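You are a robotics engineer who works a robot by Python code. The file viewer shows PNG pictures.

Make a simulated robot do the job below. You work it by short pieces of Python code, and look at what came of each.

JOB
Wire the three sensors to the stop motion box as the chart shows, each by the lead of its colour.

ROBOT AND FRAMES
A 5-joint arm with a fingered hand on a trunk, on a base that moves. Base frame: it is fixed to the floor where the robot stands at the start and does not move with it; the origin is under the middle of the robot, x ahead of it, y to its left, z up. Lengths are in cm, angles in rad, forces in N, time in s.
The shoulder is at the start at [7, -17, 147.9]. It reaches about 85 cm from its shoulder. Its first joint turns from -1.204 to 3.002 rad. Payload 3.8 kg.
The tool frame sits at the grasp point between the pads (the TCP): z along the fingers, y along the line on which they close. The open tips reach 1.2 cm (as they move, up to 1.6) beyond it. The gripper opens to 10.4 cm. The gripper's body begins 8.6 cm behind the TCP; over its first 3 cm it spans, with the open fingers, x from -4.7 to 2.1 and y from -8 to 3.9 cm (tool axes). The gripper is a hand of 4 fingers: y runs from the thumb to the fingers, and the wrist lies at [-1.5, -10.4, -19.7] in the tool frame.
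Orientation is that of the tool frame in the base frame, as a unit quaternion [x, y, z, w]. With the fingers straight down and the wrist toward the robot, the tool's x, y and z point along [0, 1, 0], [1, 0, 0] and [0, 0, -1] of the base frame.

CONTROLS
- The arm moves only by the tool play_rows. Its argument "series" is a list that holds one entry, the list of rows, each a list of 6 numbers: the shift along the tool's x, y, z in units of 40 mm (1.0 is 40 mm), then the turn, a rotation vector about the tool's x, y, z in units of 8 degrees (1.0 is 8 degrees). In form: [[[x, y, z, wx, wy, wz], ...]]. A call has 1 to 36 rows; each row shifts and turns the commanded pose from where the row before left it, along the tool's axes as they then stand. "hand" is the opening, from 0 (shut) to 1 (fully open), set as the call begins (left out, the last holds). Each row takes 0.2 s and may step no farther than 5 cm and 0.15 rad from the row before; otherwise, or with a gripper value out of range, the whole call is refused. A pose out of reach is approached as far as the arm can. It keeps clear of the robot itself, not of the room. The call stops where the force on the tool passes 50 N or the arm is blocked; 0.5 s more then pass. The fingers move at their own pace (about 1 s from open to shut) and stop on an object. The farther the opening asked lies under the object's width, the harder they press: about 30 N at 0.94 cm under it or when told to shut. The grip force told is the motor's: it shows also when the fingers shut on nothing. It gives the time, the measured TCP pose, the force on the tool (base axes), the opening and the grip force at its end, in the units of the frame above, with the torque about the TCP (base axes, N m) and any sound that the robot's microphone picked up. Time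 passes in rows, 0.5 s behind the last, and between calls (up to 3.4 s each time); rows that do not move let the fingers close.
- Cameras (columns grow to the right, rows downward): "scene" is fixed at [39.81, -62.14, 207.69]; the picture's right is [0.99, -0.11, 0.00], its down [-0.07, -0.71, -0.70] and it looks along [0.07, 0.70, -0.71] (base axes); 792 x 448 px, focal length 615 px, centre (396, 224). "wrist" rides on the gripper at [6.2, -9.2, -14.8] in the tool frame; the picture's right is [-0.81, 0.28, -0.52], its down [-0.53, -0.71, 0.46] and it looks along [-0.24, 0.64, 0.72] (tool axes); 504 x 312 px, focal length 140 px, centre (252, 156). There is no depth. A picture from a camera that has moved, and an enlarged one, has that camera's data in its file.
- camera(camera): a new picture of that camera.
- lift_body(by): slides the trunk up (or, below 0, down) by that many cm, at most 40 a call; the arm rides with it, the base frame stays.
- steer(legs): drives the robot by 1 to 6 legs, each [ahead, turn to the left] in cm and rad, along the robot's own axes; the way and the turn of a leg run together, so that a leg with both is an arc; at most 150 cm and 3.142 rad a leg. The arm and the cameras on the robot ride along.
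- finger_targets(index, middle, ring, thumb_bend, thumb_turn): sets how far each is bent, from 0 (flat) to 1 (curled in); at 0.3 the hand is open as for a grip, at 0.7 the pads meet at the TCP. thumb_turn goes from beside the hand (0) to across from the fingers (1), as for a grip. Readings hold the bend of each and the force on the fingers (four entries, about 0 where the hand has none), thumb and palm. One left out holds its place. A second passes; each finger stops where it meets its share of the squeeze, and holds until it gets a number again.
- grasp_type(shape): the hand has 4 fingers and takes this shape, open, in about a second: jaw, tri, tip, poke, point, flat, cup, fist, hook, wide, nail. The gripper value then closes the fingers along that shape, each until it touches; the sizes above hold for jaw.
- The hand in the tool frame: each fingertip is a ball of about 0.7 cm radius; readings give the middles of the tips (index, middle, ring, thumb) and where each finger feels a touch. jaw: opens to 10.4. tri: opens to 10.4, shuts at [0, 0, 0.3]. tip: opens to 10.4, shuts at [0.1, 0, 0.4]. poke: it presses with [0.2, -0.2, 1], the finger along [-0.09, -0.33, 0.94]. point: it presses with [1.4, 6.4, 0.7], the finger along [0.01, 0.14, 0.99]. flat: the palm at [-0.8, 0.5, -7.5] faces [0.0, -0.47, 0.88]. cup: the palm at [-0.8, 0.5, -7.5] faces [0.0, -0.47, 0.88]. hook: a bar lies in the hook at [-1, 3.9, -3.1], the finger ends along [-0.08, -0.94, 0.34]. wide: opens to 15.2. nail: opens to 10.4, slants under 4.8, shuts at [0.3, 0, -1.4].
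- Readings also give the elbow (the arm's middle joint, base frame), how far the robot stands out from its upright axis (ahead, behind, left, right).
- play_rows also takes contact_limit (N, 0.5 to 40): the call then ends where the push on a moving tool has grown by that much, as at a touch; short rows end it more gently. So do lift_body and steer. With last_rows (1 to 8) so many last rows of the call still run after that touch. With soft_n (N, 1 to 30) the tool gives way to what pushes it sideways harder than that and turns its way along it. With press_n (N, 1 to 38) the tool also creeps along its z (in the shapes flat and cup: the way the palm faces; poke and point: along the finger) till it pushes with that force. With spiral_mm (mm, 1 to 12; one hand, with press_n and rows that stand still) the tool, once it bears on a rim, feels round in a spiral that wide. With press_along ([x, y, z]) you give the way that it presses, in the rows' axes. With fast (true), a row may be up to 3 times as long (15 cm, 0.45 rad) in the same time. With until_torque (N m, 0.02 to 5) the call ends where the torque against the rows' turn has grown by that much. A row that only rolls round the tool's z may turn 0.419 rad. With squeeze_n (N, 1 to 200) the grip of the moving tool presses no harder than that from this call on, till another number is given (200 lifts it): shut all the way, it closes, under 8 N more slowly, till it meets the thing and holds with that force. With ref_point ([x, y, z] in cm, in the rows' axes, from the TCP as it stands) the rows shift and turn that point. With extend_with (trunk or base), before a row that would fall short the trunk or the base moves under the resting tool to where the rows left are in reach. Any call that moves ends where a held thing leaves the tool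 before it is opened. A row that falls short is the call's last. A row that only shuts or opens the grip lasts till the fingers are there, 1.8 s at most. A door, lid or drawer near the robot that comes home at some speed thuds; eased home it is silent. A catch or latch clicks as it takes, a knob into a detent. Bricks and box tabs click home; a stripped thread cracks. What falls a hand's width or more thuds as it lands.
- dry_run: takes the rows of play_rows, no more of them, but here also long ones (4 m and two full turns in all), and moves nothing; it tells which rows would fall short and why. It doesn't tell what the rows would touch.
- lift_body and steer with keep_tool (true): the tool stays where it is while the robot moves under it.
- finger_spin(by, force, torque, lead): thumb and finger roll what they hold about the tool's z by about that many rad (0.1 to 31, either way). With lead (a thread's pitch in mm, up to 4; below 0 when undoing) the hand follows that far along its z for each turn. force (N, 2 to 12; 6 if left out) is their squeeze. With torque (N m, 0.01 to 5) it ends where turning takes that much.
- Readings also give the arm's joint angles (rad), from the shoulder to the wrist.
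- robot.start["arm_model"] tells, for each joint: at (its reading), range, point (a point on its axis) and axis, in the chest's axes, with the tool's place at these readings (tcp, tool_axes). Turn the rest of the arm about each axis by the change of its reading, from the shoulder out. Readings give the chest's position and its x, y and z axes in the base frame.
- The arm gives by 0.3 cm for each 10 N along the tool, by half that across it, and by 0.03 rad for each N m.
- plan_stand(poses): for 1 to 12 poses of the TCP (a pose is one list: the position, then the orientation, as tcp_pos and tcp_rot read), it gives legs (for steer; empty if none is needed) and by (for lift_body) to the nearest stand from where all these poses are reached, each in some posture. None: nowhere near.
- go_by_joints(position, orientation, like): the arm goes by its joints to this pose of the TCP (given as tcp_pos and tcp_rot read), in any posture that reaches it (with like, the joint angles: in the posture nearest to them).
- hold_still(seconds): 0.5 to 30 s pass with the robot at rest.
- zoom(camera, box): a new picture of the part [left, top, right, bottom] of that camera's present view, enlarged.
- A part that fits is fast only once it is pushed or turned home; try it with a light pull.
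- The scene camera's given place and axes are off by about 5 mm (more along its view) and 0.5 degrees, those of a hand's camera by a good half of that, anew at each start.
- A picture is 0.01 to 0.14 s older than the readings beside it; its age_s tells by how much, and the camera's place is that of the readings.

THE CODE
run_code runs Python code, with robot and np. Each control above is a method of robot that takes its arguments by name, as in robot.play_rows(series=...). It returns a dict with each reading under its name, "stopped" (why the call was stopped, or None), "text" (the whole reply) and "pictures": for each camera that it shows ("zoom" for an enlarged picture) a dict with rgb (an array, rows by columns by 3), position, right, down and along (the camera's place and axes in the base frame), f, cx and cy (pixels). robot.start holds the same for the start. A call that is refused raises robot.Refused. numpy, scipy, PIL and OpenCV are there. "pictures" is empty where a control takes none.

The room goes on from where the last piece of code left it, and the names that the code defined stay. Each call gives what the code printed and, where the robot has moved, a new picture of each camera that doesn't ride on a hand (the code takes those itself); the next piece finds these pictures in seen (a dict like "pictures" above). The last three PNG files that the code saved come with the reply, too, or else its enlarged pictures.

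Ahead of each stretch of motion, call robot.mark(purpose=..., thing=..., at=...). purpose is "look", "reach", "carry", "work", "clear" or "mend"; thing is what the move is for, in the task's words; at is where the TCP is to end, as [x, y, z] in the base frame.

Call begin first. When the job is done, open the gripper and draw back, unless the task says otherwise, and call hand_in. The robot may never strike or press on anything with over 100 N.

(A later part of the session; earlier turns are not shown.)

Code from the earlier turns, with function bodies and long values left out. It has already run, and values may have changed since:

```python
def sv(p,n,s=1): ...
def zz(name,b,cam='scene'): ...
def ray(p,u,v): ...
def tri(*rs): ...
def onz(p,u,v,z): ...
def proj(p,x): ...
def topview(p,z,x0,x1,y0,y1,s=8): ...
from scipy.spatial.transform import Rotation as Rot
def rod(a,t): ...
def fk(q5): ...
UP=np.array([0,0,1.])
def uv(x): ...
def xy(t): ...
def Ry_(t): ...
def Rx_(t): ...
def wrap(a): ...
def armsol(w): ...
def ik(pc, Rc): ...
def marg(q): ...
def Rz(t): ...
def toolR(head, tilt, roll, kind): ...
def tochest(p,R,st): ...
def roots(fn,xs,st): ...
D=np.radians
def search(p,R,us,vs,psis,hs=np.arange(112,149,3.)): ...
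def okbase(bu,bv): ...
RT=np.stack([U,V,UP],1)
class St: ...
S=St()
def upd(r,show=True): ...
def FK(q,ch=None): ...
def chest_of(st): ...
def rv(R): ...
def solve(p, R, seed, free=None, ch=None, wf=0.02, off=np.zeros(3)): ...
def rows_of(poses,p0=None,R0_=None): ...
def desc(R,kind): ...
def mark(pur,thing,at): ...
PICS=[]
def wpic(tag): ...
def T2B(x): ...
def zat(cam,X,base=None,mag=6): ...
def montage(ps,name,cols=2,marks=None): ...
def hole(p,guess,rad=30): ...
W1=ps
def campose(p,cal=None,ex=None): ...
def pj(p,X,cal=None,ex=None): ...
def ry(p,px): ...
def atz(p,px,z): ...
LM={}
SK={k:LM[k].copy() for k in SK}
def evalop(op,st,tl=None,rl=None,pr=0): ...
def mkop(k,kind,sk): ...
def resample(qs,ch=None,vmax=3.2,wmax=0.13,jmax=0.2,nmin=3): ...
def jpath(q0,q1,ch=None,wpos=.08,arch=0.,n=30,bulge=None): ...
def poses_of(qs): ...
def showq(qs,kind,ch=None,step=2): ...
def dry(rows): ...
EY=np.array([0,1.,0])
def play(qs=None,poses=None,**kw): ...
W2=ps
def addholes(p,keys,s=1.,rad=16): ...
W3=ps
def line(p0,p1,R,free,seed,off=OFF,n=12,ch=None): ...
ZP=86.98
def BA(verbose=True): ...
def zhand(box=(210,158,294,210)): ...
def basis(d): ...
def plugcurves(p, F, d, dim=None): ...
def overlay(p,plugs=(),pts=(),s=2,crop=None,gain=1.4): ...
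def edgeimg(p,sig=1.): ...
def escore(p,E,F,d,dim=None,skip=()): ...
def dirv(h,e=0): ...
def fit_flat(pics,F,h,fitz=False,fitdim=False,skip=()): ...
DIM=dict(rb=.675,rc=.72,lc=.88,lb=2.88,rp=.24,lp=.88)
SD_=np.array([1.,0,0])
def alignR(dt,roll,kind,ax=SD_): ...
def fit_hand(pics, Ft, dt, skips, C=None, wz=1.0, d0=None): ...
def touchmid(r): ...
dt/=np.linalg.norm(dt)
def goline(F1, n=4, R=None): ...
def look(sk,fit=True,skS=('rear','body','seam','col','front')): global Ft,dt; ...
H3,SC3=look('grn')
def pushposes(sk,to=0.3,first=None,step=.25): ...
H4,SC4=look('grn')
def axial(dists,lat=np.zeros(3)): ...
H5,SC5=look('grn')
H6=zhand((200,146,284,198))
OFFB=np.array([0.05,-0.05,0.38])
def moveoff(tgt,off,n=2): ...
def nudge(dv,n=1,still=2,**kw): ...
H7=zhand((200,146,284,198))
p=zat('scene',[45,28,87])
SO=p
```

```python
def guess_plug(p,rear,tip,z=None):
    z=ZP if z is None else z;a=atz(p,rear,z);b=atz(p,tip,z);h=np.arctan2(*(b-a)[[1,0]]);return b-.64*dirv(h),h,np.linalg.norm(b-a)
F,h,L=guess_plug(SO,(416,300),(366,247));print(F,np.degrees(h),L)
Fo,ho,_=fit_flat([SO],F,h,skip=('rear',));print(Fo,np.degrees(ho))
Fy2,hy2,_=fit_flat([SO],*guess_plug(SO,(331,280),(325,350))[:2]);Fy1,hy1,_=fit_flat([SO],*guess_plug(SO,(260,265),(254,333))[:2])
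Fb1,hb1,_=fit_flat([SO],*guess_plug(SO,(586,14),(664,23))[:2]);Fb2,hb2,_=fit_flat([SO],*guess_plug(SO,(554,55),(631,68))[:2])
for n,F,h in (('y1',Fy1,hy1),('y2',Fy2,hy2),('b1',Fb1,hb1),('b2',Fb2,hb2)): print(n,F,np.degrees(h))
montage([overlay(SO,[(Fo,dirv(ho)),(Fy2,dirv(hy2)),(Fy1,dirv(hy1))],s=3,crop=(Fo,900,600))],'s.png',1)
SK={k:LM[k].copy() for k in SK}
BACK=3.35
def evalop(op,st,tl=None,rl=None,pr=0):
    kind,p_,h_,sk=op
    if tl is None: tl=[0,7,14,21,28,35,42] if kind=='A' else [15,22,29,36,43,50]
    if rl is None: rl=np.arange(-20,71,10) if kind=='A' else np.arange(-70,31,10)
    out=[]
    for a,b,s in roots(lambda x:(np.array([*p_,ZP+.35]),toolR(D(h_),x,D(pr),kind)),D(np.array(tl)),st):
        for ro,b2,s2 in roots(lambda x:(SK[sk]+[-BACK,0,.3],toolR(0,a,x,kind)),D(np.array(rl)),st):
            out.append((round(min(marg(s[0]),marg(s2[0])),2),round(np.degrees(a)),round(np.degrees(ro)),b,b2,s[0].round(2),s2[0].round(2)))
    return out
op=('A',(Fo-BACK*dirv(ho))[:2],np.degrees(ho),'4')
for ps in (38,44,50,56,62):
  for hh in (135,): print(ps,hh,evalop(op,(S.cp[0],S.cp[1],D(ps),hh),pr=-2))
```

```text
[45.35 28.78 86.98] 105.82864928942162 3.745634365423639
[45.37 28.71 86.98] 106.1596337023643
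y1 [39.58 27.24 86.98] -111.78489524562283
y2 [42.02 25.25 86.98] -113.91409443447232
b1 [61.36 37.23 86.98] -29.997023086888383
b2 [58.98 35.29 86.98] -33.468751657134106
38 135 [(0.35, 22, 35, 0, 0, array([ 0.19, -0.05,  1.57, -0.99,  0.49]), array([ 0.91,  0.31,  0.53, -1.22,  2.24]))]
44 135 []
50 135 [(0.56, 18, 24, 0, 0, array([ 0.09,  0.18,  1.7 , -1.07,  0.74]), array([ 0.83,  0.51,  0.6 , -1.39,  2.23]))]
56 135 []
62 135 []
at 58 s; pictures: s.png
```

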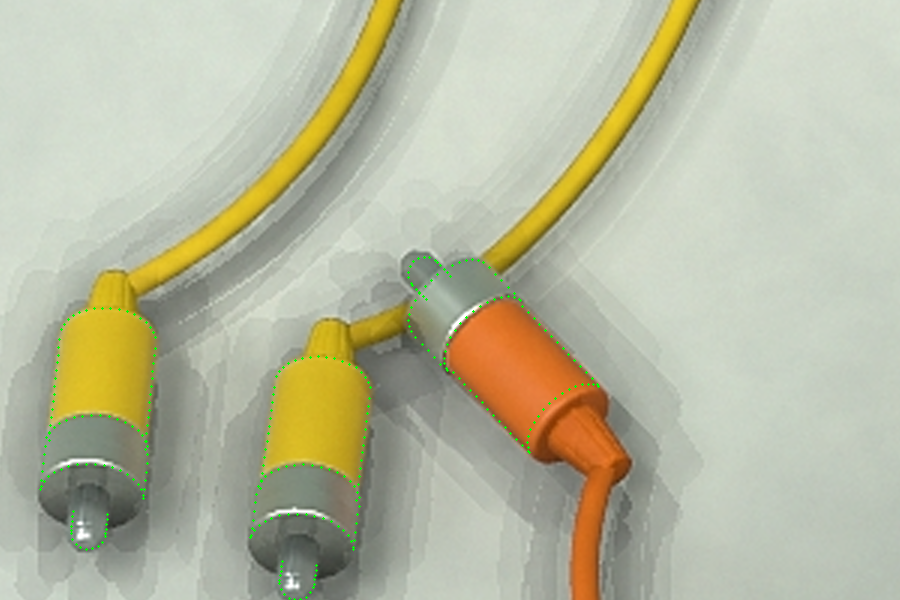

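```python
for fw,hh in ((0,135),(0,131),(3,135),(5,135)):
    st=(S.cp[0]+fw*np.cos(D(44)),S.cp[1]+fw*np.sin(D(44)),D(44),hh);ch=chest_of(st)
    q,e=solve(Fo-BACK*dirv(ho),toolR(ho,D(20),D(-2),'A'),np.array([0.1,.1,1.6,-1,.6]),free=EY,ch=ch,off=OFFB);print(fw,hh,'pick',q,round(e,3),desc(FK(q,ch)[1],'A')['tilt'])
    for a in (8,20):
        d_=np.array([np.cos(D(a)),0,np.sin(D(a))])
        q,e=solve(SK['4']+[-BACK+1,0,0],alignR(d_,D(30),'A'),np.array([.8,.4,.63,-1.2,2.3]),free=d_,ch=ch,off=OFFB);print('     ins',a,q,round(e,3),desc(FK(q,ch)[1],'A')['yroll'])
```

```text
0 135 pick [ 0.15  0.07  1.64 -1.03  0.61] 0.0 19.6
     ins 8 [ 1.12  0.43  0.13 -1.17  2.04] 1.758 -30.0
     ins 20 [ 0.92  0.41  0.49 -1.25  2.22] 0.0 -30.5
0 131 pick [ 0.17  0.07  1.75 -1.18  0.61] 0.0 19.3
     ins 8 [ 1.19  0.44  0.12 -1.26  2.01] 0.802 -30.5
     ins 20 [ 0.89  0.43  0.69 -1.43  2.22] 0.0 -29.3
3 135 pick [ 0.06  0.07  1.74 -1.06  0.62] 0.0 19.5
     ins 8 [ 1.12  0.44  0.12 -1.23  2.02] 0.046 -28.1
     ins 20 [ 0.75  0.43  0.79 -1.43  2.25] 0.001 -26.8
5 135 pick [ 0.    0.08  1.81 -1.06  0.63] 0.0 19.5
     ins 8 [ 0.89  0.44  0.56 -1.5   2.06] 0.002 -23.0
     ins 20 [ 0.67  0.44  0.93 -1.52  2.26] 0.002 -24.8
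at 58 s; pictures: none, as the robot has not moved
```

```python
OFFP=np.array([0.1,-0.08,0.37])
Go=Fo-BACK*dirv(ho);Rg=toolR(ho,D(20),D(-2),'A')
qh,e=solve(Go+UP*5,Rg,np.array([0.15,.1,1.7,-1.1,.6]),free=EY,off=OFFP);print(qh,e)
mark('clear','orange lead, seated plug',S.p+[-1.5,0,4])
upd(robot.play_rows(series=[[[0]*6]],hand=0.245))
qu,e=solve(S.p+[-1.5,0,3.5],S.R,S.q,free=dt)
mark('reach','orange lead, second plug',Go)
qs=resample(jpath(S.q,qu,n=4)+jpath(qu,qh,wpos=.12,arch=1.5)[1:],vmax=3.,wmax=.135);showq(qs,'A',step=3)
r=play(qs)
Ho=zat('wrist',Fo-dirv(ho)*1.5);So=zat('scene',Fo)
montage([overlay(Ho,[(Fo,dirv(ho))],[Go])],'m.png',1);sv(So,'s.png')
```

```text
[ 0.18  0.07  1.77 -1.2   0.61] 0.0009329149906660844
t 59.5 stop: None | p [71.48 -6.54 91.17] q [ 0.63  0.61  0.83 -1.49  2.16] chest [ -6.69  -1.6  135.2 ] 44.0 | F [ 0.59 -0.81 -1.  ] gap 2.56 grip 0.0 [0.1, 0.0, 0.1, 0.0, 0.1, 0.0]
    ['mean force: [1.38, -0.09, 0.35]', "joints allow a turn about the tool's z of: [0.0, 0.0]"]
[71.07 -6.62 91.96] [-92.9, -14.2, 18.5] el [ 37. -10. 114.] wr [ 64.  -1. 112.] [ 0.62  0.61  0.88 -1.53  2.16]
[67.82 -3.05 94.7 ] [-81.4, -11.3, 14.7] el [ 35. -11. 112.] wr [ 60.   2. 115.] [ 0.53  0.59  1.16 -1.71  1.98]
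[64.02  2.7  94.62] [-60.2, -10.9, 11.7] el [ 33. -10. 110.] wr [ 56.   6. 115.] [ 0.45  0.52  1.37 -1.72  1.69]
[60.01  8.35 94.37] [-38.1, -10.0, 12.8] el [ 30. -10. 108.] wr [ 51.   8. 115.] [ 0.36  0.44  1.56 -1.64  1.42]
[55.44 14.3  93.91] [-16.1, -7.0, 15.9] el [ 26.  -9. 105.] wr [ 46.  10. 114.] [ 0.28  0.34  1.7  -1.5   1.14]
[50.1  20.81 93.08] [4.2, -1.9, 18.6] el [ 22.  -7. 103.] wr [ 41.  12. 112.] [ 0.21  0.19  1.77 -1.32  0.83]
[46.28 25.28 92.27] [16.1, 2.0, 19.1] el [ 18.  -5. 102.] wr [ 38.  15. 110.] [ 0.18  0.07  1.77 -1.2   0.61]
[46.28 25.28 92.27] [16.1, 2.0, 19.1] el [ 18.  -5. 102.] wr [ 38.  15. 110.] [ 0.18  0.07  1.77 -1.2   0.61]
t 64.1 stop: None | p [46.06 25.04 92.09] q [ 0.16  0.07  1.78 -1.2   0.61] chest [ -6.7   -1.59 135.2 ] 43.9 | F [ 0.42 -0.34 -0.1 ] gap 2.51 grip 0.0 [0.0, 0.0, 0.0, 0.0, 0.0, 0.0]
    ["joints allow a turn about the tool's z of: [0.0, 0.0]"]
   err [-0.22 -0.24 -0.18] [0.2  0.05 0.09]
at 64 s; pictures: scene, m.png, s.png
```

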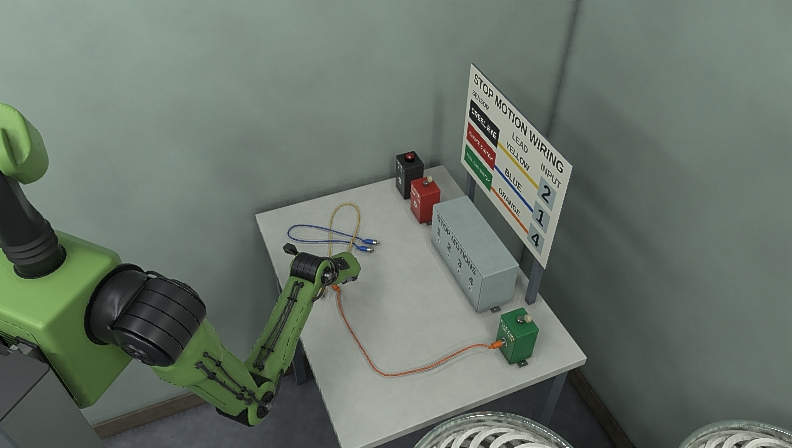

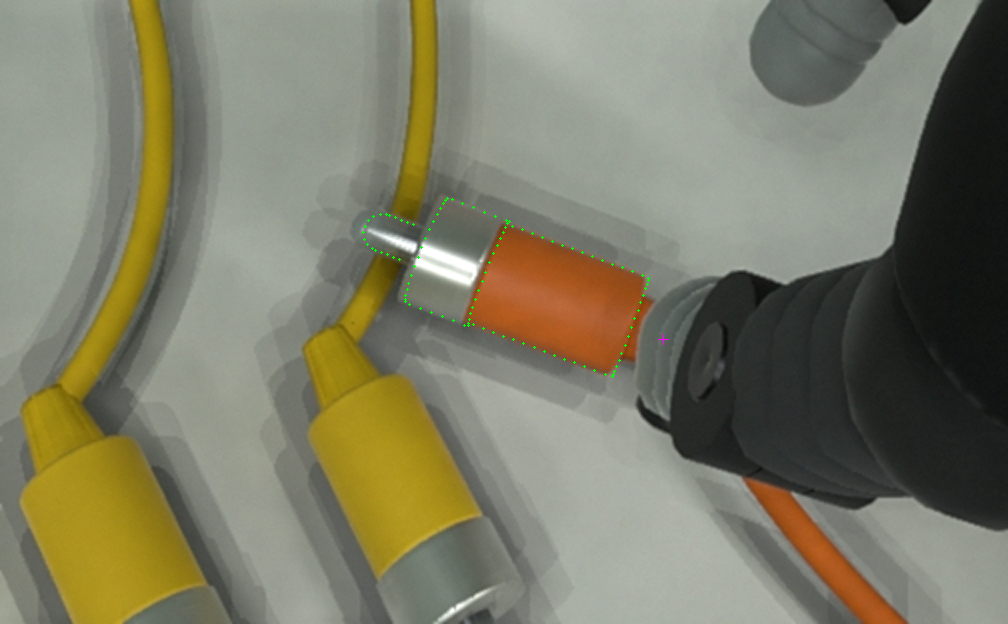

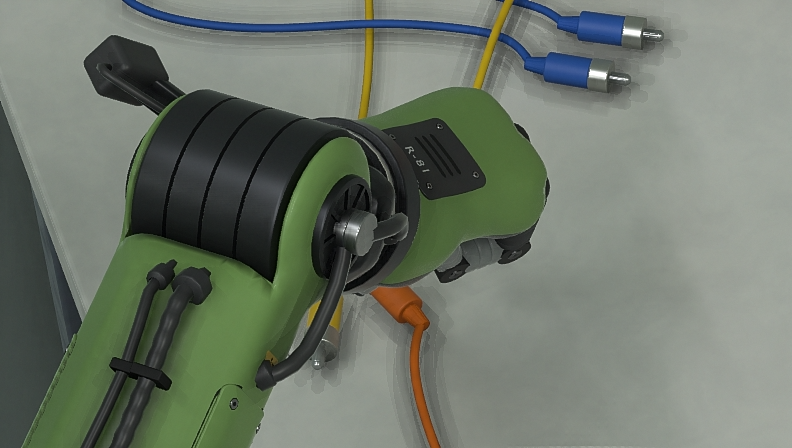

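```python
Fo,ho,_=fit_flat([Ho],Fo,ho);print(Fo,np.degrees(ho))
def descend(G,Rg,off=OFFP):
    p0=S.p+S.R@off
    qs=resample(line(p0,G+UP*1.3,Rg,EY,S.q,off=off),vmax=2.2);play(qs)
    qs=line(S.p+S.R@off,G+UP*.7,Rg,EY,S.q,n=1,off=off)[1:]+line(G+UP*.7,G-UP*.5,Rg,EY,S.q,n=4,off=off)[1:]
    r=play(poses=[FK(q)[:2] for q in qs],contact_limit=3)
    ft=[S.p+S.R@np.array(t) for t in r['fingertips']];print('tips',ft[0],ft[3],'mid-G',(ft[0]+ft[3])/2-G);return r
BACK=3.42
Go=Fo-BACK*dirv(ho);Rg=toolR(ho,D(20),D(-2),'A');print(desc(Rg,'A'))
r=descend(Go,Rg)
H0=zhand((200,146,284,198));montage([overlay(H0,[(Fo,dirv(ho))],[Go])],'m.png',1)
```

```text
[45.37 28.78 86.98] 105.53769593478764
{'yhead': np.float64(15.5), 'yroll': np.float64(2.0), 'tilt': np.float64(20.0)}
t 65.3 stop: None | p [46.41 25.42 88.61] q [ 0.15  0.07  1.67 -1.07  0.62] chest [ -6.69  -1.6  135.2 ] 43.9 | F [ 0.54 -0.27  0.2 ] gap 2.51 grip 0.1 [0.1, 0.1, 0.0, 0.1, 0.2, 0.0]
    ["joints allow a turn about the tool's z of: [0.0, 0.0]"]
   err [-0.    0.13  0.01] [-0.12  0.07 -0.51]
t 66.9 stop: stopped in row 5: the force on the tool changed by as much as was asked; the commanded pose now lies on the row's line, as far along as the tool got | p [46.46 25.17 87.39] q [ 0.15  0.07  1.63 -1.02  0.63] chest [ -6.71  -1.61 135.19] 43.9 | F [-0.7   0.11 -0.5 ] gap 2.56 grip 0.0 [0.0, 0.0, 0.0, 0.1, 0.4, 0.0]
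    ['touch: [-, -, -, [-0.58, -2.23, 1.19]]', "joints allow a turn about the tool's z of: [0.0, 0.0]", "stopped in row 5: the force on the tool changed by as much as was asked; the commanded pose now lies on the row's line, as far along as the tool got"]
   err [ 0.05 -0.12  0.59] [-0.1   0.08  0.01]
tips [48.34 25.79 87.08] [44.37 24.66 87.05] mid-G [ 0.07 -0.26  0.09]
at 67 s; pictures: scene, m.png
```

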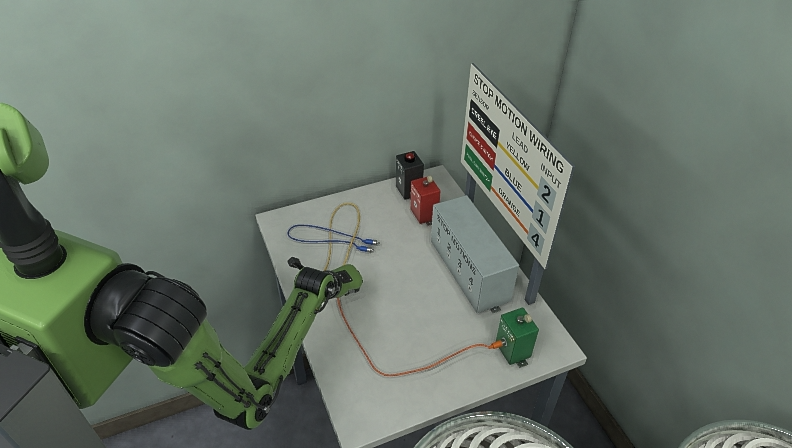

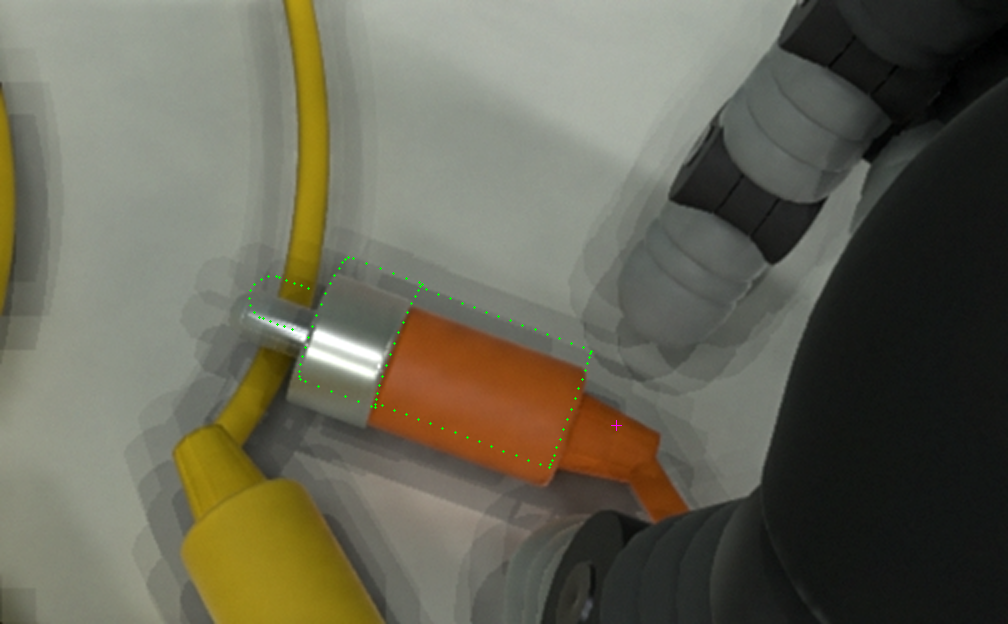

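```python
d=dirv(ho);q,e=solve(S.p+d*.3-UP*.08,S.R,S.q,free=EY)
t0,R0_,_=FK(S.q);t1,R1,_=FK(q)
r=play(poses=[(S.p+d*.3-UP*.08,S.R@R0_.T@R1)]*3,hand=0.0,squeeze_n=30);print(r['fingertips'],r['bend'])
H0=zhand((200,146,284,198));montage([overlay(H0,[(Fo,dirv(ho))],[Go])],'m.png',1)
```

```text
t 67.9 stop: None | p [46.43 25.53 87.31] q [ 0.15  0.07  1.62 -1.02  0.62] chest [ -6.74  -1.62 135.2 ] 43.9 | F [ 0.04 -0.22  2.  ] gap 0.02 grip 5.4 [1.6, 0.0, 0.1, 0.1, 2.3, 0.1]
    ['mean force: [-0.18, -0.71, 1.79]', 'touch: [[0.16, 0.27, 0.71], -, -, [-0.17, -1.22, 0.96]]', "joints allow a turn about the tool's z of: [0.0, 0.0]"]
   err [0.06 0.07 0.  ] [ 0.2  -0.22 -0.14]
[[0.14, 0.68, 0.55], [-0.85, -0.38, -4.6], [-2.39, -0.68, -5.61], [0.14, -1.17, 0.37]] [0.66, 0.93, 0.95, 0.68, 1.0]
at 68 s; pictures: scene, m.png
```

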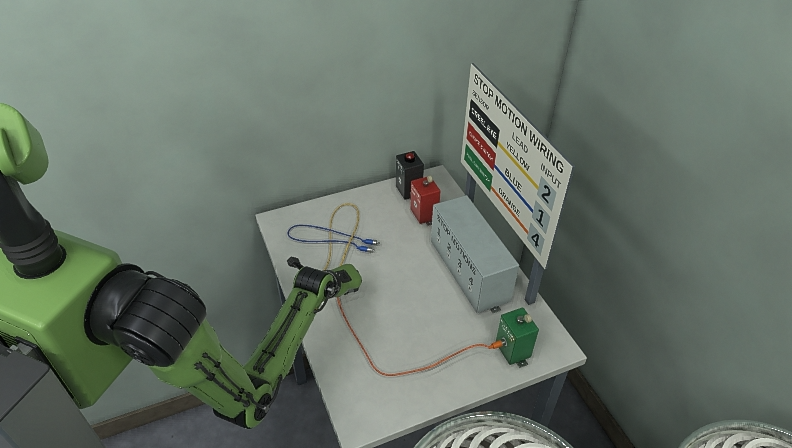

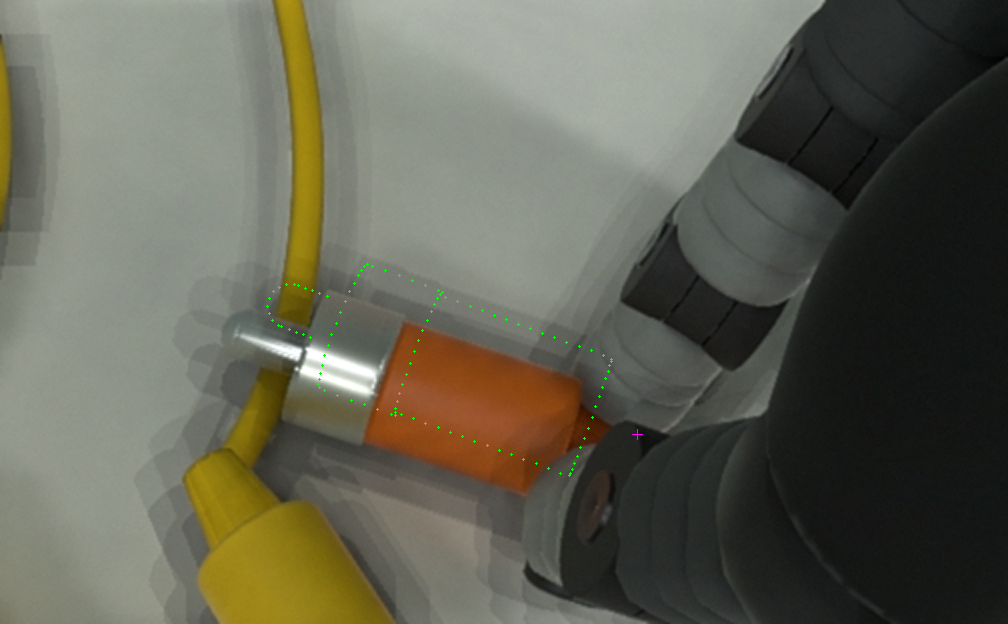

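```python
r=upd(robot.hold_still(seconds=0.5));print(r['fingertips'],r['bend'])
H0=zhand((200,146,284,198));montage([overlay(H0,[(Fo,dirv(ho))],[Go])],'m.png',1)
```

```text
t 69.8 stop: None | p [46.44 25.5  87.28] q [ 0.15  0.07  1.62 -1.02  0.62] chest [ -6.73  -1.62 135.2 ] 43.9 | F [ 0.36 -0.53  3.4 ] gap 0.02 grip 5.6 [6.0, 0.0, 0.0, 0.0, 5.9, 0.1]
    ['mean force: [0.51, -0.32, 2.27]', 'touch: [[0.22, 0.14, 0.62], -, -, [0.08, -0.67, 0.69]]']
[[0.2, 0.46, 0.47], [-0.89, -0.41, -5.09], [-2.55, -0.54, -5.92], [-0.02, -1.1, 0.36]] [0.69, 0.95, 0.97, 0.69, 1.0]
at 70 s; pictures: scene, m.png
```

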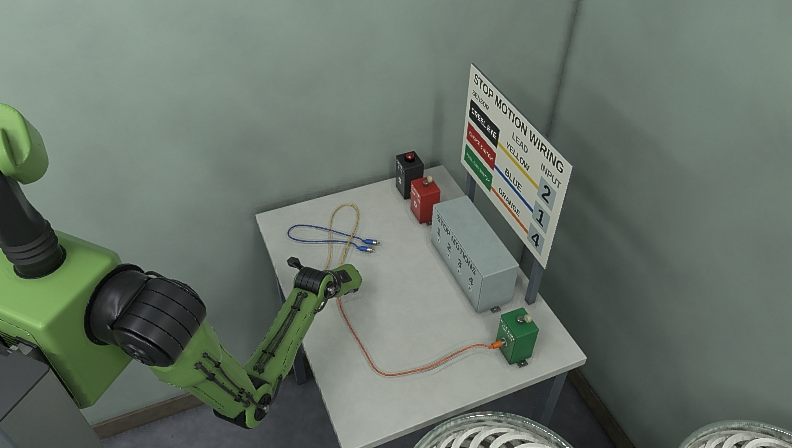

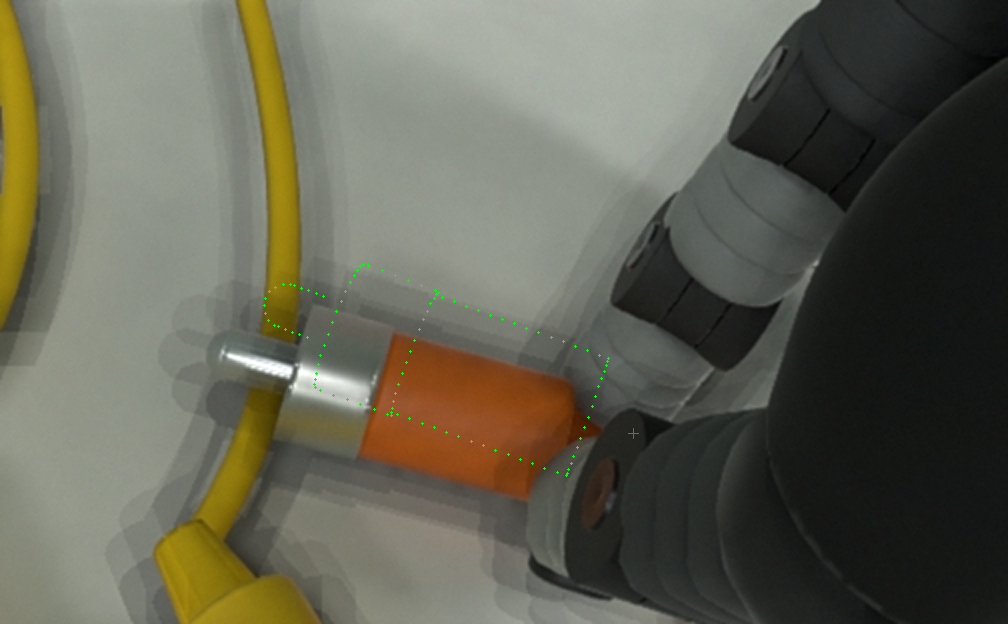

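```python
H0p,H0R=S.p.copy(),S.R.copy()
mark('carry','orange lead to input 4',LM['4']-[3.5,0,0])
qs=resample(line(S.p+S.R@OFFP,S.p+S.R@OFFP+UP*3+[.5,-.8,0],S.R,EY,S.q,off=OFFP),vmax=1.2)
r=play(qs);print(r['fingertips'],r.get('touch'))
H1=zhand((200,146,284,198));montage([H0,H1],'m.png',2);sv(zat('scene',[45,32,87],mag=3),'s.png')
```

```text
t 71.3 stop: None | p [46.91 24.81 90.54] q [ 0.17  0.09  1.72 -1.15  0.62] chest [ -6.7   -1.59 135.2 ] 43.9 | F [ 0.68 -0.52  0.2 ] gap 0.02 grip 5.0 [4.5, 0.0, 0.0, 0.0, 4.2, 0.0]
    ['touch: [[0.18, 0.07, 0.69], -, -, [0.16, -0.6, 0.62]]', "joints allow a turn about the tool's z of: [0.0, 0.0]"]
   err [-0.03  0.1   0.25] [0.03 0.31 0.13]
[[0.22, 0.48, 0.43], [-0.89, -0.41, -5.09], [-2.55, -0.54, -5.92], [-0.02, -1.1, 0.36]] [[0.18, 0.07, 0.69], None, None, [0.16, -0.6, 0.62]]
at 71 s; pictures: scene, m.png, s.png
```

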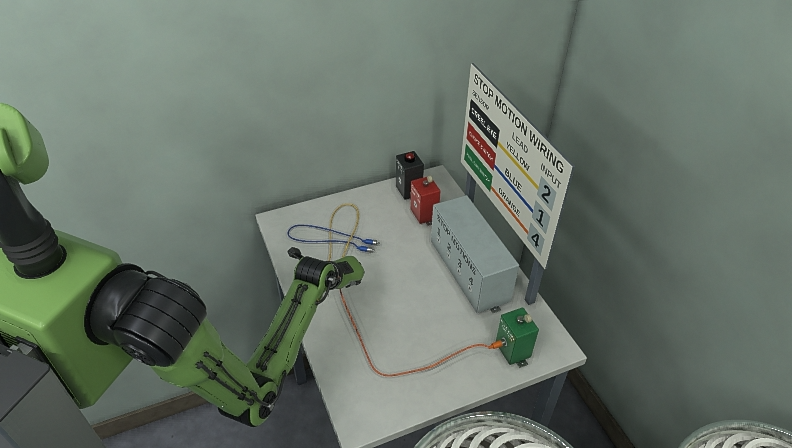

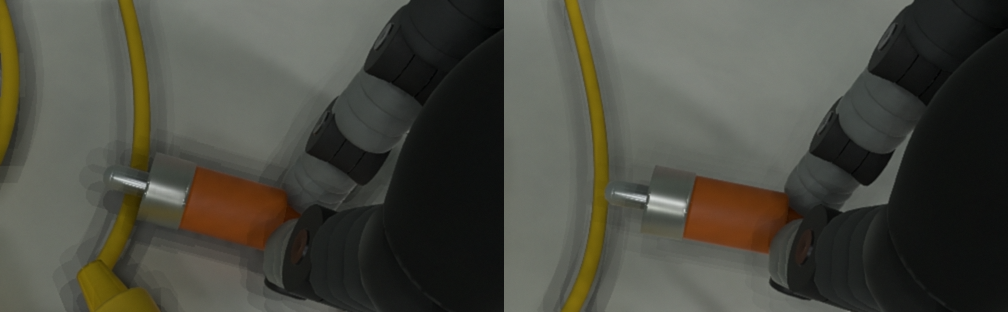

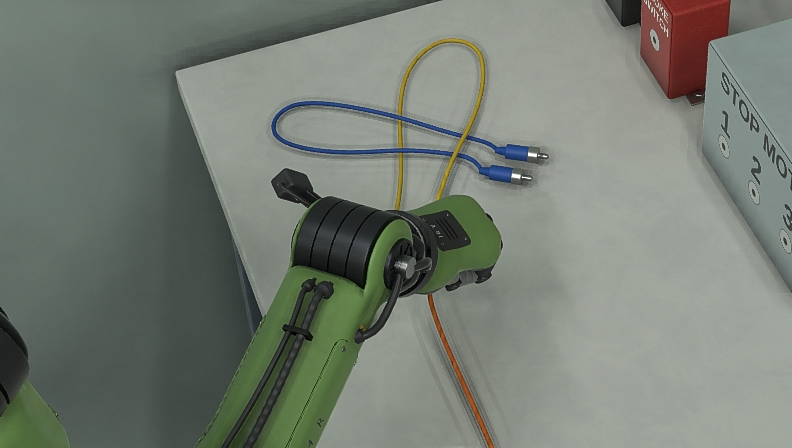

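```python
C=touchmid(S.r)+[0,0,.1]
# pin's ball centre: on its ray, 4.15 cm from the pinch
def tip_on_ray(p,px,C,L):
    o,d=ry(p,px);o=p['tR'].T@(o-p['tp']);d=p['tR'].T@d;ts=np.linspace(12,24,600);X=o+np.outer(ts,d);return X
X=tip_on_ray(H1,(115,192),C,4.1)
for x in X[::40]:
    v=x-C;print(x,round(np.linalg.norm(v),2),'pitch',round(np.degrees(np.arcsin(v[2]/np.linalg.norm(v))),1),'yaw',round(np.degrees(np.arctan2(v[1],v[0])),1)) if 0<v[2]<3 else None
d0=np.array([np.cos(D(25)),-.08,np.sin(D(25))]);d0/=np.linalg.norm(d0)
Ft,dt=fit_hand([H1],C+d0*3.45,d0,[()],C,wz=.3);print(Ft,dt,np.degrees(np.arcsin(dt[2])))
montage([overlay(H1,[(S.p+S.R@Ft,S.R@dt)])],'m.png',1)
for back in (-1,3.5):
    qi,e=solve(LM['4']-SD_*back,alignR(dt,D(30),'A'),np.array([.8,.4,.63,-1.2,2.3]),free=dt,off=Ft);print(qi,e,desc(FK(qi)[1],'A'))
```

```text
[ 3.95 -1.62  0.97] 4.02 pitch 3.1 yaw -19.8
[ 3.84 -1.26  1.68] 3.92 pitch 13.7 yaw -15.2
[ 3.73 -0.9   2.39] 3.97 pitch 24.3 yaw -10.1
[ 3.62 -0.54  3.09] 4.18 pitch 34.0 yaw -4.5
[ 2.82 -0.4   2.58] [ 0.84 -0.01  0.54] 32.76796646189387
[ 0.68  0.42  0.85 -1.25  2.47] 0.0018598246081967253 {'yhead': np.float64(-90.6), 'yroll': np.float64(-35.2), 'tilt': np.float64(32.4)}
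[ 0.52  0.4   1.16 -1.41  2.53] 0.0016224136074406933 {'yhead': np.float64(-90.6), 'yroll': np.float64(-34.5), 'tilt': np.float64(32.4)}
at 71 s; pictures: m.png
```

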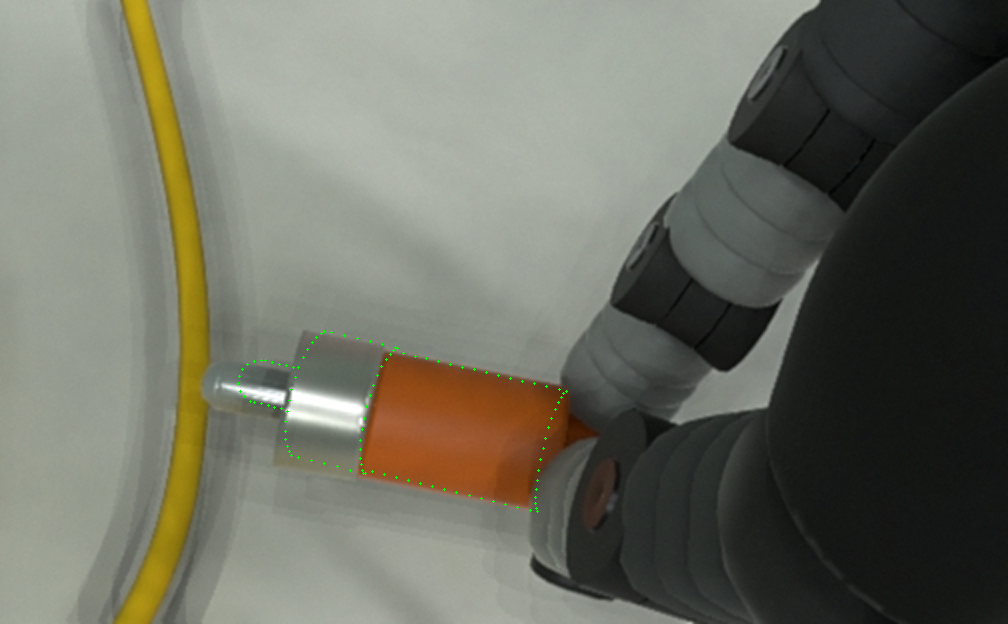

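```python
def multi_fit(pics,tippx,C,skips=None,pitches=(8,16,24,32),wz=0.):
    p=pics[0];skips=skips or [()]*len(pics);X=tip_on_ray(p,tippx,C,0);v=X-C;pit=np.degrees(np.arcsin(v[:,2]/np.linalg.norm(v,axis=1)));res=[]
    Es=[edgeimg(p,1) for p in pics]
    for a in pitches:
        x=X[np.argmin(abs(pit-a))];d0=(x-C)/np.linalg.norm(x-C)
        F,d=fit_hand(pics,x-.64*d0,d0,skips,C,wz=wz)
        sc=sum(escore(p,E,p['tp']+p['tR']@F,p['tR']@d,None,sk) for p,E,sk in zip(pics,Es,skips))
        print(a,F,d,'pitch',round(np.degrees(np.arcsin(d[2])),1),'yaw',round(np.degrees(np.arctan2(d[1],abs(d[0]))),1),'score',round(sc,1),'C off',round(np.linalg.norm(np.cross(C-F,d)),2),'back',round((F-C)@d,2));res.append((sc,F,d))
    return max(res,key=lambda r:r[0])[1:]
Ft,dt=multi_fit([H1],(115,192),C)
montage([overlay(H1,[(S.p+S.R@Ft,S.R@dt)])],'m.png',1)
for back in (-1,3.5):
    qi,e=solve(LM['4']-SD_*back,alignR(dt,D(30),'A'),np.array([.8,.4,.63,-1.2,2.3]),free=dt,off=Ft);print(qi,e,desc(FK(qi)[1],'A'))
```

```text
8 [ 2.78 -0.38  2.65] [ 0.82 -0.    0.57] pitch 34.6 yaw -0.1 score 328.1 C off 0.13 back 3.22
16 [ 2.69 -0.31  2.8 ] [0.78 0.02 0.63] pitch 38.7 yaw 1.3 score 327.9 C off 0.11 back 3.24
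24 [ 3.13 -0.89  1.97] [ 0.91 -0.16  0.37] pitch 21.9 yaw -9.9 score 340.6 C off 0.11 back 3.25
32 [ 2.78 -0.38  2.65] [ 0.82 -0.    0.57] pitch 34.6 yaw -0.1 score 328.1 C off 0.13 back 3.22
[ 1.1   0.42  0.13 -1.12  2.33] 0.020564985398832572 {'yhead': np.float64(-101.0), 'yroll': np.float64(-33.9), 'tilt': np.float64(16.1)}
[ 0.74  0.39  0.84 -1.54  2.43] 0.0005111130474941574 {'yhead': np.float64(-100.4), 'yroll': np.float64(-28.5), 'tilt': np.float64(17.2)}
at 71 s; pictures: m.png
```

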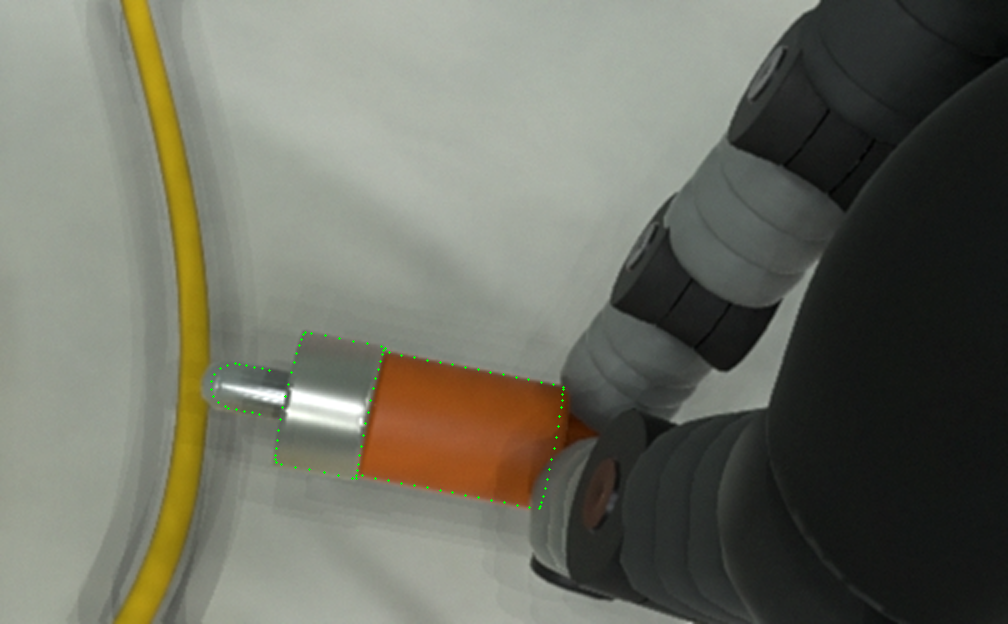

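```python
DIM['lp']=.95
upd(robot.steer(legs=[[4,0]]))
for back in (-1,3.5):
    qi,e=solve(LM['4']-SD_*back,alignR(dt,D(30),'A'),np.array([.8,.4,.63,-1.2,2.3]),free=dt,off=Ft);print(qi,e,desc(FK(qi)[1],'A'))
qs=resample(jpath(S.q,qi,wpos=.12,arch=1.5),vmax=2.4,wmax=.11);showq(qs,'A',step=4)
r=play(qs);print(r['fingertips'])
H2,SC2=look('4')
```

```text
t 72.5 stop: None | p [49.92 27.63 90.28] q [ 0.17  0.09  1.72 -1.15  0.62] chest [ -3.52   1.35 135.26] 43.9 | F [0.12 0.38 0.  ] gap 0.02 grip 5.4 [4.5, 0.0, 0.0, 0.0, 4.3, 0.0]
    ['touch: [[0.18, 0.16, 0.71], -, -, [0.15, -0.61, 0.65]]']
[ 0.76  0.43  0.8  -1.52  2.39] 0.0011197535577923423 {'yhead': np.float64(-100.2), 'yroll': np.float64(-26.6), 'tilt': np.float64(17.6)}
[ 0.59  0.41  1.11 -1.7   2.45] 0.0017341104289641817 {'yhead': np.float64(-100.1), 'yroll': np.float64(-24.8), 'tilt': np.float64(18.0)}
[50.34 27.33 90.55] [13.7, 1.0, 19.3] el [ 22.  -2. 102.] wr [ 42.  17. 108.] [ 0.17  0.1   1.72 -1.16  0.66]
[54.72 23.51 91.51] [-7.5, -8.3, 22.3] el [ 26.  -3. 104.] wr [ 46.  16. 111.] [ 0.25  0.21  1.67 -1.34  1.06]
[58.79 19.76 91.98] [-31.1, -16.3, 21.4] el [ 30.  -4. 105.] wr [ 50.  15. 112.] [ 0.33  0.29  1.58 -1.51  1.44]
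[62.38 16.19 92.06] [-56.2, -21.2, 18.5] el [ 33.  -3. 107.] wr [ 54.  15. 113.] [ 0.43  0.34  1.43 -1.63  1.8 ]
[65.68 12.6  91.88] [-81.5, -23.4, 16.8] el [ 35.  -2. 109.] wr [ 58.  14. 113.] [ 0.52  0.38  1.26 -1.7   2.16]
[68.14  9.7  91.57] [-100.1, -24.8, 18.0] el [ 37.  -2. 111.] wr [ 61.  13. 113.] [ 0.59  0.41  1.11 -1.7   2.45]
[68.14  9.7  91.57] [-100.1, -24.8, 18.0] el [ 37.  -2. 111.] wr [ 61.  13. 113.] [ 0.59  0.41  1.11 -1.7   2.45]
t 77.3 stop: None | p [67.94  9.55 91.75] q [ 0.59  0.41  1.11 -1.7   2.45] chest [ -3.71   1.26 135.16] 43.9 | F [ 0.57 -0.18 -0.5 ] gap 0.02 grip 5.1 [4.4, 0.1, 0.0, 0.1, 4.3, 0.0]
    ['touch: [[0.16, 0.1, 0.69], -, -, [0.22, -0.63, 0.61]]', "joints allow a turn about the tool's z of: [0.0, 0.0]"]
   err [-0.19 -0.15  0.18] [-0.03 -0.04  0.08]
[[0.22, 0.48, 0.43], [-0.89, -0.41, -5.09], [-2.55, -0.54, -5.92], [-0.02, -1.1, 0.36]]
model: collar-socket [-3.7  -0.15  0.18] dir [ 1. -0. -0.]
at 77 s; pictures: scene, m.png, s.png
```

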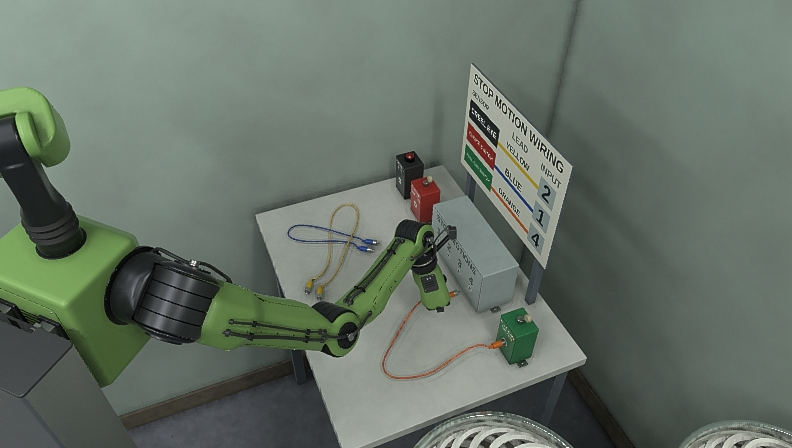

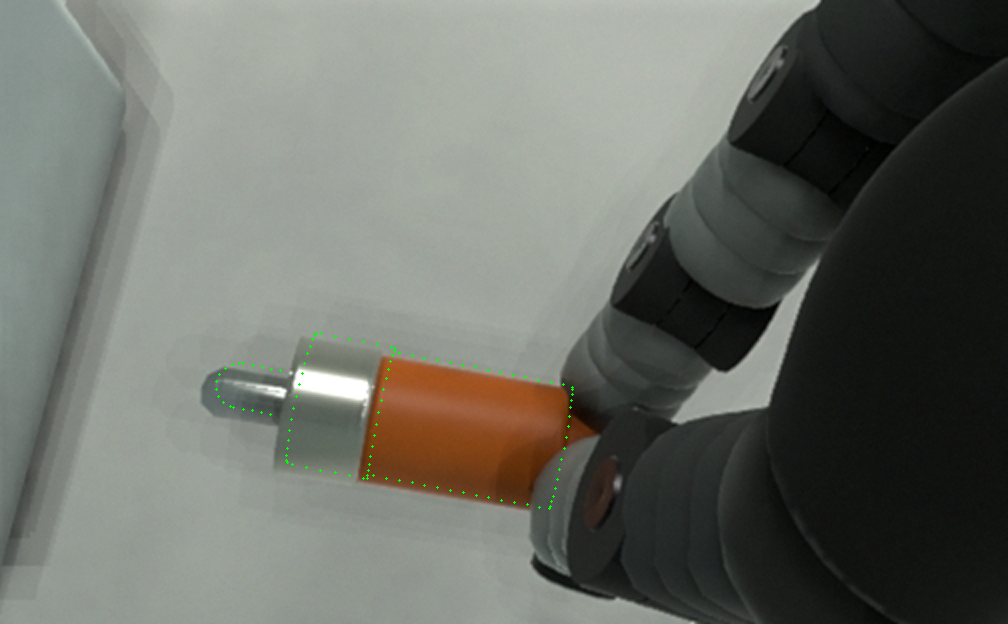

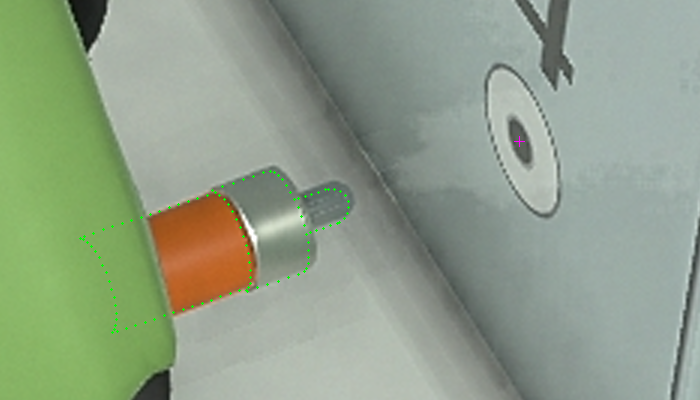

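```python
allp=[p for p in [W1[0],W2[0],W3[0],H0,H1,H2,H3,H4,H5,H6,H7,Ho]+PICS if 'tp' in p]
ms=np.array([p['tR'].T@(RT.T@p['position']-p['tp']) for p in allp]);print(ms.mean(0),ms.std(0))
MR=Rot.from_matrix([p['tR'].T@RT.T@np.stack([p['right'],p['down'],p['along']],1) for p in allp]);MRm=MR.mean();print(np.degrees((MRm.inv()*MR).as_rotvec().std(0)))
MP=ms.mean(0);MRm=MRm.as_matrix()
def tidy(p):
    if p['cam']!='wrist': return p
    Rc=RT.T@np.stack([p['right'],p['down'],p['along']],1)@MRm.T
    R=p['tR']@Rot.from_rotvec(rv(p['tR'].T@Rc)/2).as_matrix();t=(p['tp']+RT.T@p['position']-Rc@MP)/2
    p['tp'],p['tR']=t,R;C=RT@R@MRm;p['position']=RT@(t+R@MP);p['right'],p['down'],p['along']=C.T.copy();return p
_zh=zhand
def zhand(box=(200,146,284,198)): return tidy(_zh(box))
def both(sk,box=(180,146,264,198)):
    Hh=zhand(box);Sc=zat('scene',LM[sk]-[2.5,0,0]);Sc['tp'],Sc['tR']=Hh['tp'],Hh['tR'];return Hh,Sc
H2,SC2=both('4',(178,146,262,198))
Ft,dt=fit_hand([H2,SC2],Ft,dt,[(),('rear',)],touchmid(S.r)+[0,0,.1],wz=.2);print(Ft,dt)
Fw=H2['tp']+H2['tR']@Ft;dw=H2['tR']@dt;print(Fw-LM['4'],dw)
hh=hole(H2,pj(H2,LM['4']),22);hs=hole(SC2,pj(SC2,LM['4']),14);print(hh,pj(H2,LM['4']),hs,pj(SC2,LM['4']))
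if hh is not None: X,e=tri(ry(H2,hh),ry(SC2,hs));print('socket here',X,X-LM['4'],e)
montage([overlay(H2,[(Fw,dw)],[LM['4']])],'m.png',1);montage([overlay(SC2,[(Fw,dw)],[LM['4']],s=3,crop=(Fw+[1,0,0],700,400))],'s.png',1)
```

```text
[  6.18  -9.32 -14.89] [0.08 0.1  0.09]
[0.06 0.08 0.08]
[ 3.17 -0.91  2.03] [ 0.92 -0.19  0.35]
[-3.6  -0.1   0.18] [1.   0.02 0.03]
[110.22 180.09] [112.8 175.1] [424.85 253.01] [424.52 252.75]
socket here [75.46 10.35 90.93] [ 0.09  0.1  -0.19] [0.01, 0.01]
at 77 s; pictures: m.png, s.png
```

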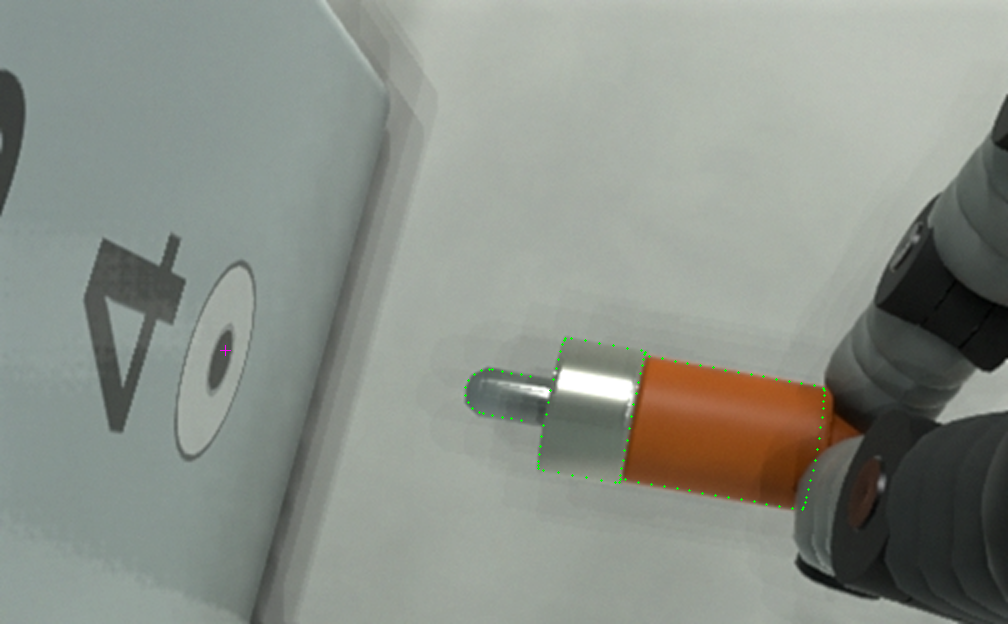

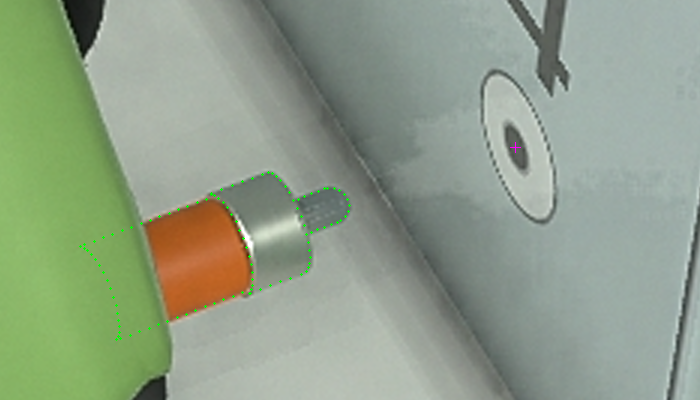

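```python
def relmove(dv,dw,n=4):
    # shift the collar by dv and turn the plug's measured direction dw onto the socket axis
    F0=S.p+S.R@Ft;c=np.cross(dw,SD_);P=[];q=S.q
    for s in np.linspace(0,1,n+1)[1:]:
        q,e=solve(F0+np.array(dv)*s,Rot.from_rotvec(c*s).as_matrix()@S.R,q,free=dt,off=Ft);P.append(FK(q)[:2])
        if e>.05: print('!ik',e)
    return P
def measure(sk,box=(190,146,274,198),skS=('rear',),refit=True,skW=()):
    global Ft,dt
    Hh,Sc=both(sk,box)
    if refit: Ft,dt=fit_hand([Hh,Sc],Ft,dt,[skW,skS],None,wz=1.)
    Fw=Hh['tp']+Hh['tR']@Ft;dw=Hh['tR']@dt;X=LM[sk]
    hh=hole(Hh,pj(Hh,X),18);hs=hole(Sc,pj(Sc,X),12)
    if hh is not None and hs is not None: X,e=tri(ry(Hh,hh),ry(Sc,hs));print('socket here',X-LM[sk],e)
    print('Ft',Ft,dt,'collar-socket',Fw-X,'vs map',Fw-LM[sk],'dir',dw)
    montage([overlay(Hh,[(Fw,dw)],[X])],'m.png',1);montage([overlay(Sc,[(Fw,dw)],[X],s=3,crop=(Fw,700,400))],'s.png',1)
    return Fw-X,dw,Hh,Sc
rel=Fw-X
r=play(poses=relmove(np.array([-1.3,0,0])-rel,dw))
rel,dw,H3,SC3=measure('4')
```

```text
t 78.5 stop: None | p [70.43  9.96 91.48] q [ 0.7   0.41  0.91 -1.62  2.42] chest [ -3.69   1.26 135.16] 43.9 | F [-0.79 -0.18 -0.2 ] gap 0.02 grip 4.6 [4.4, 0.0, 0.0, 0.0, 4.3, 0.0]
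    ['touch: [[0.22, 0.08, 0.78], -, -, [0.2, -0.64, 0.57]]', "joints allow a turn about the tool's z of: [0.0, 0.0]"]
   err [ 0.1   0.15 -0.01] [ 0.36 -0.06 -0.31]
socket here [ 0.01 -0.08  0.06] [0.04, 0.04]
Ft [ 3.15 -0.93  2.05] [ 0.92 -0.2   0.35] collar-socket [-1.25  0.33 -0.25] vs map [-1.24  0.25 -0.19] dir [1.   0.01 0.01]
at 79 s; pictures: scene, m.png, s.png
```

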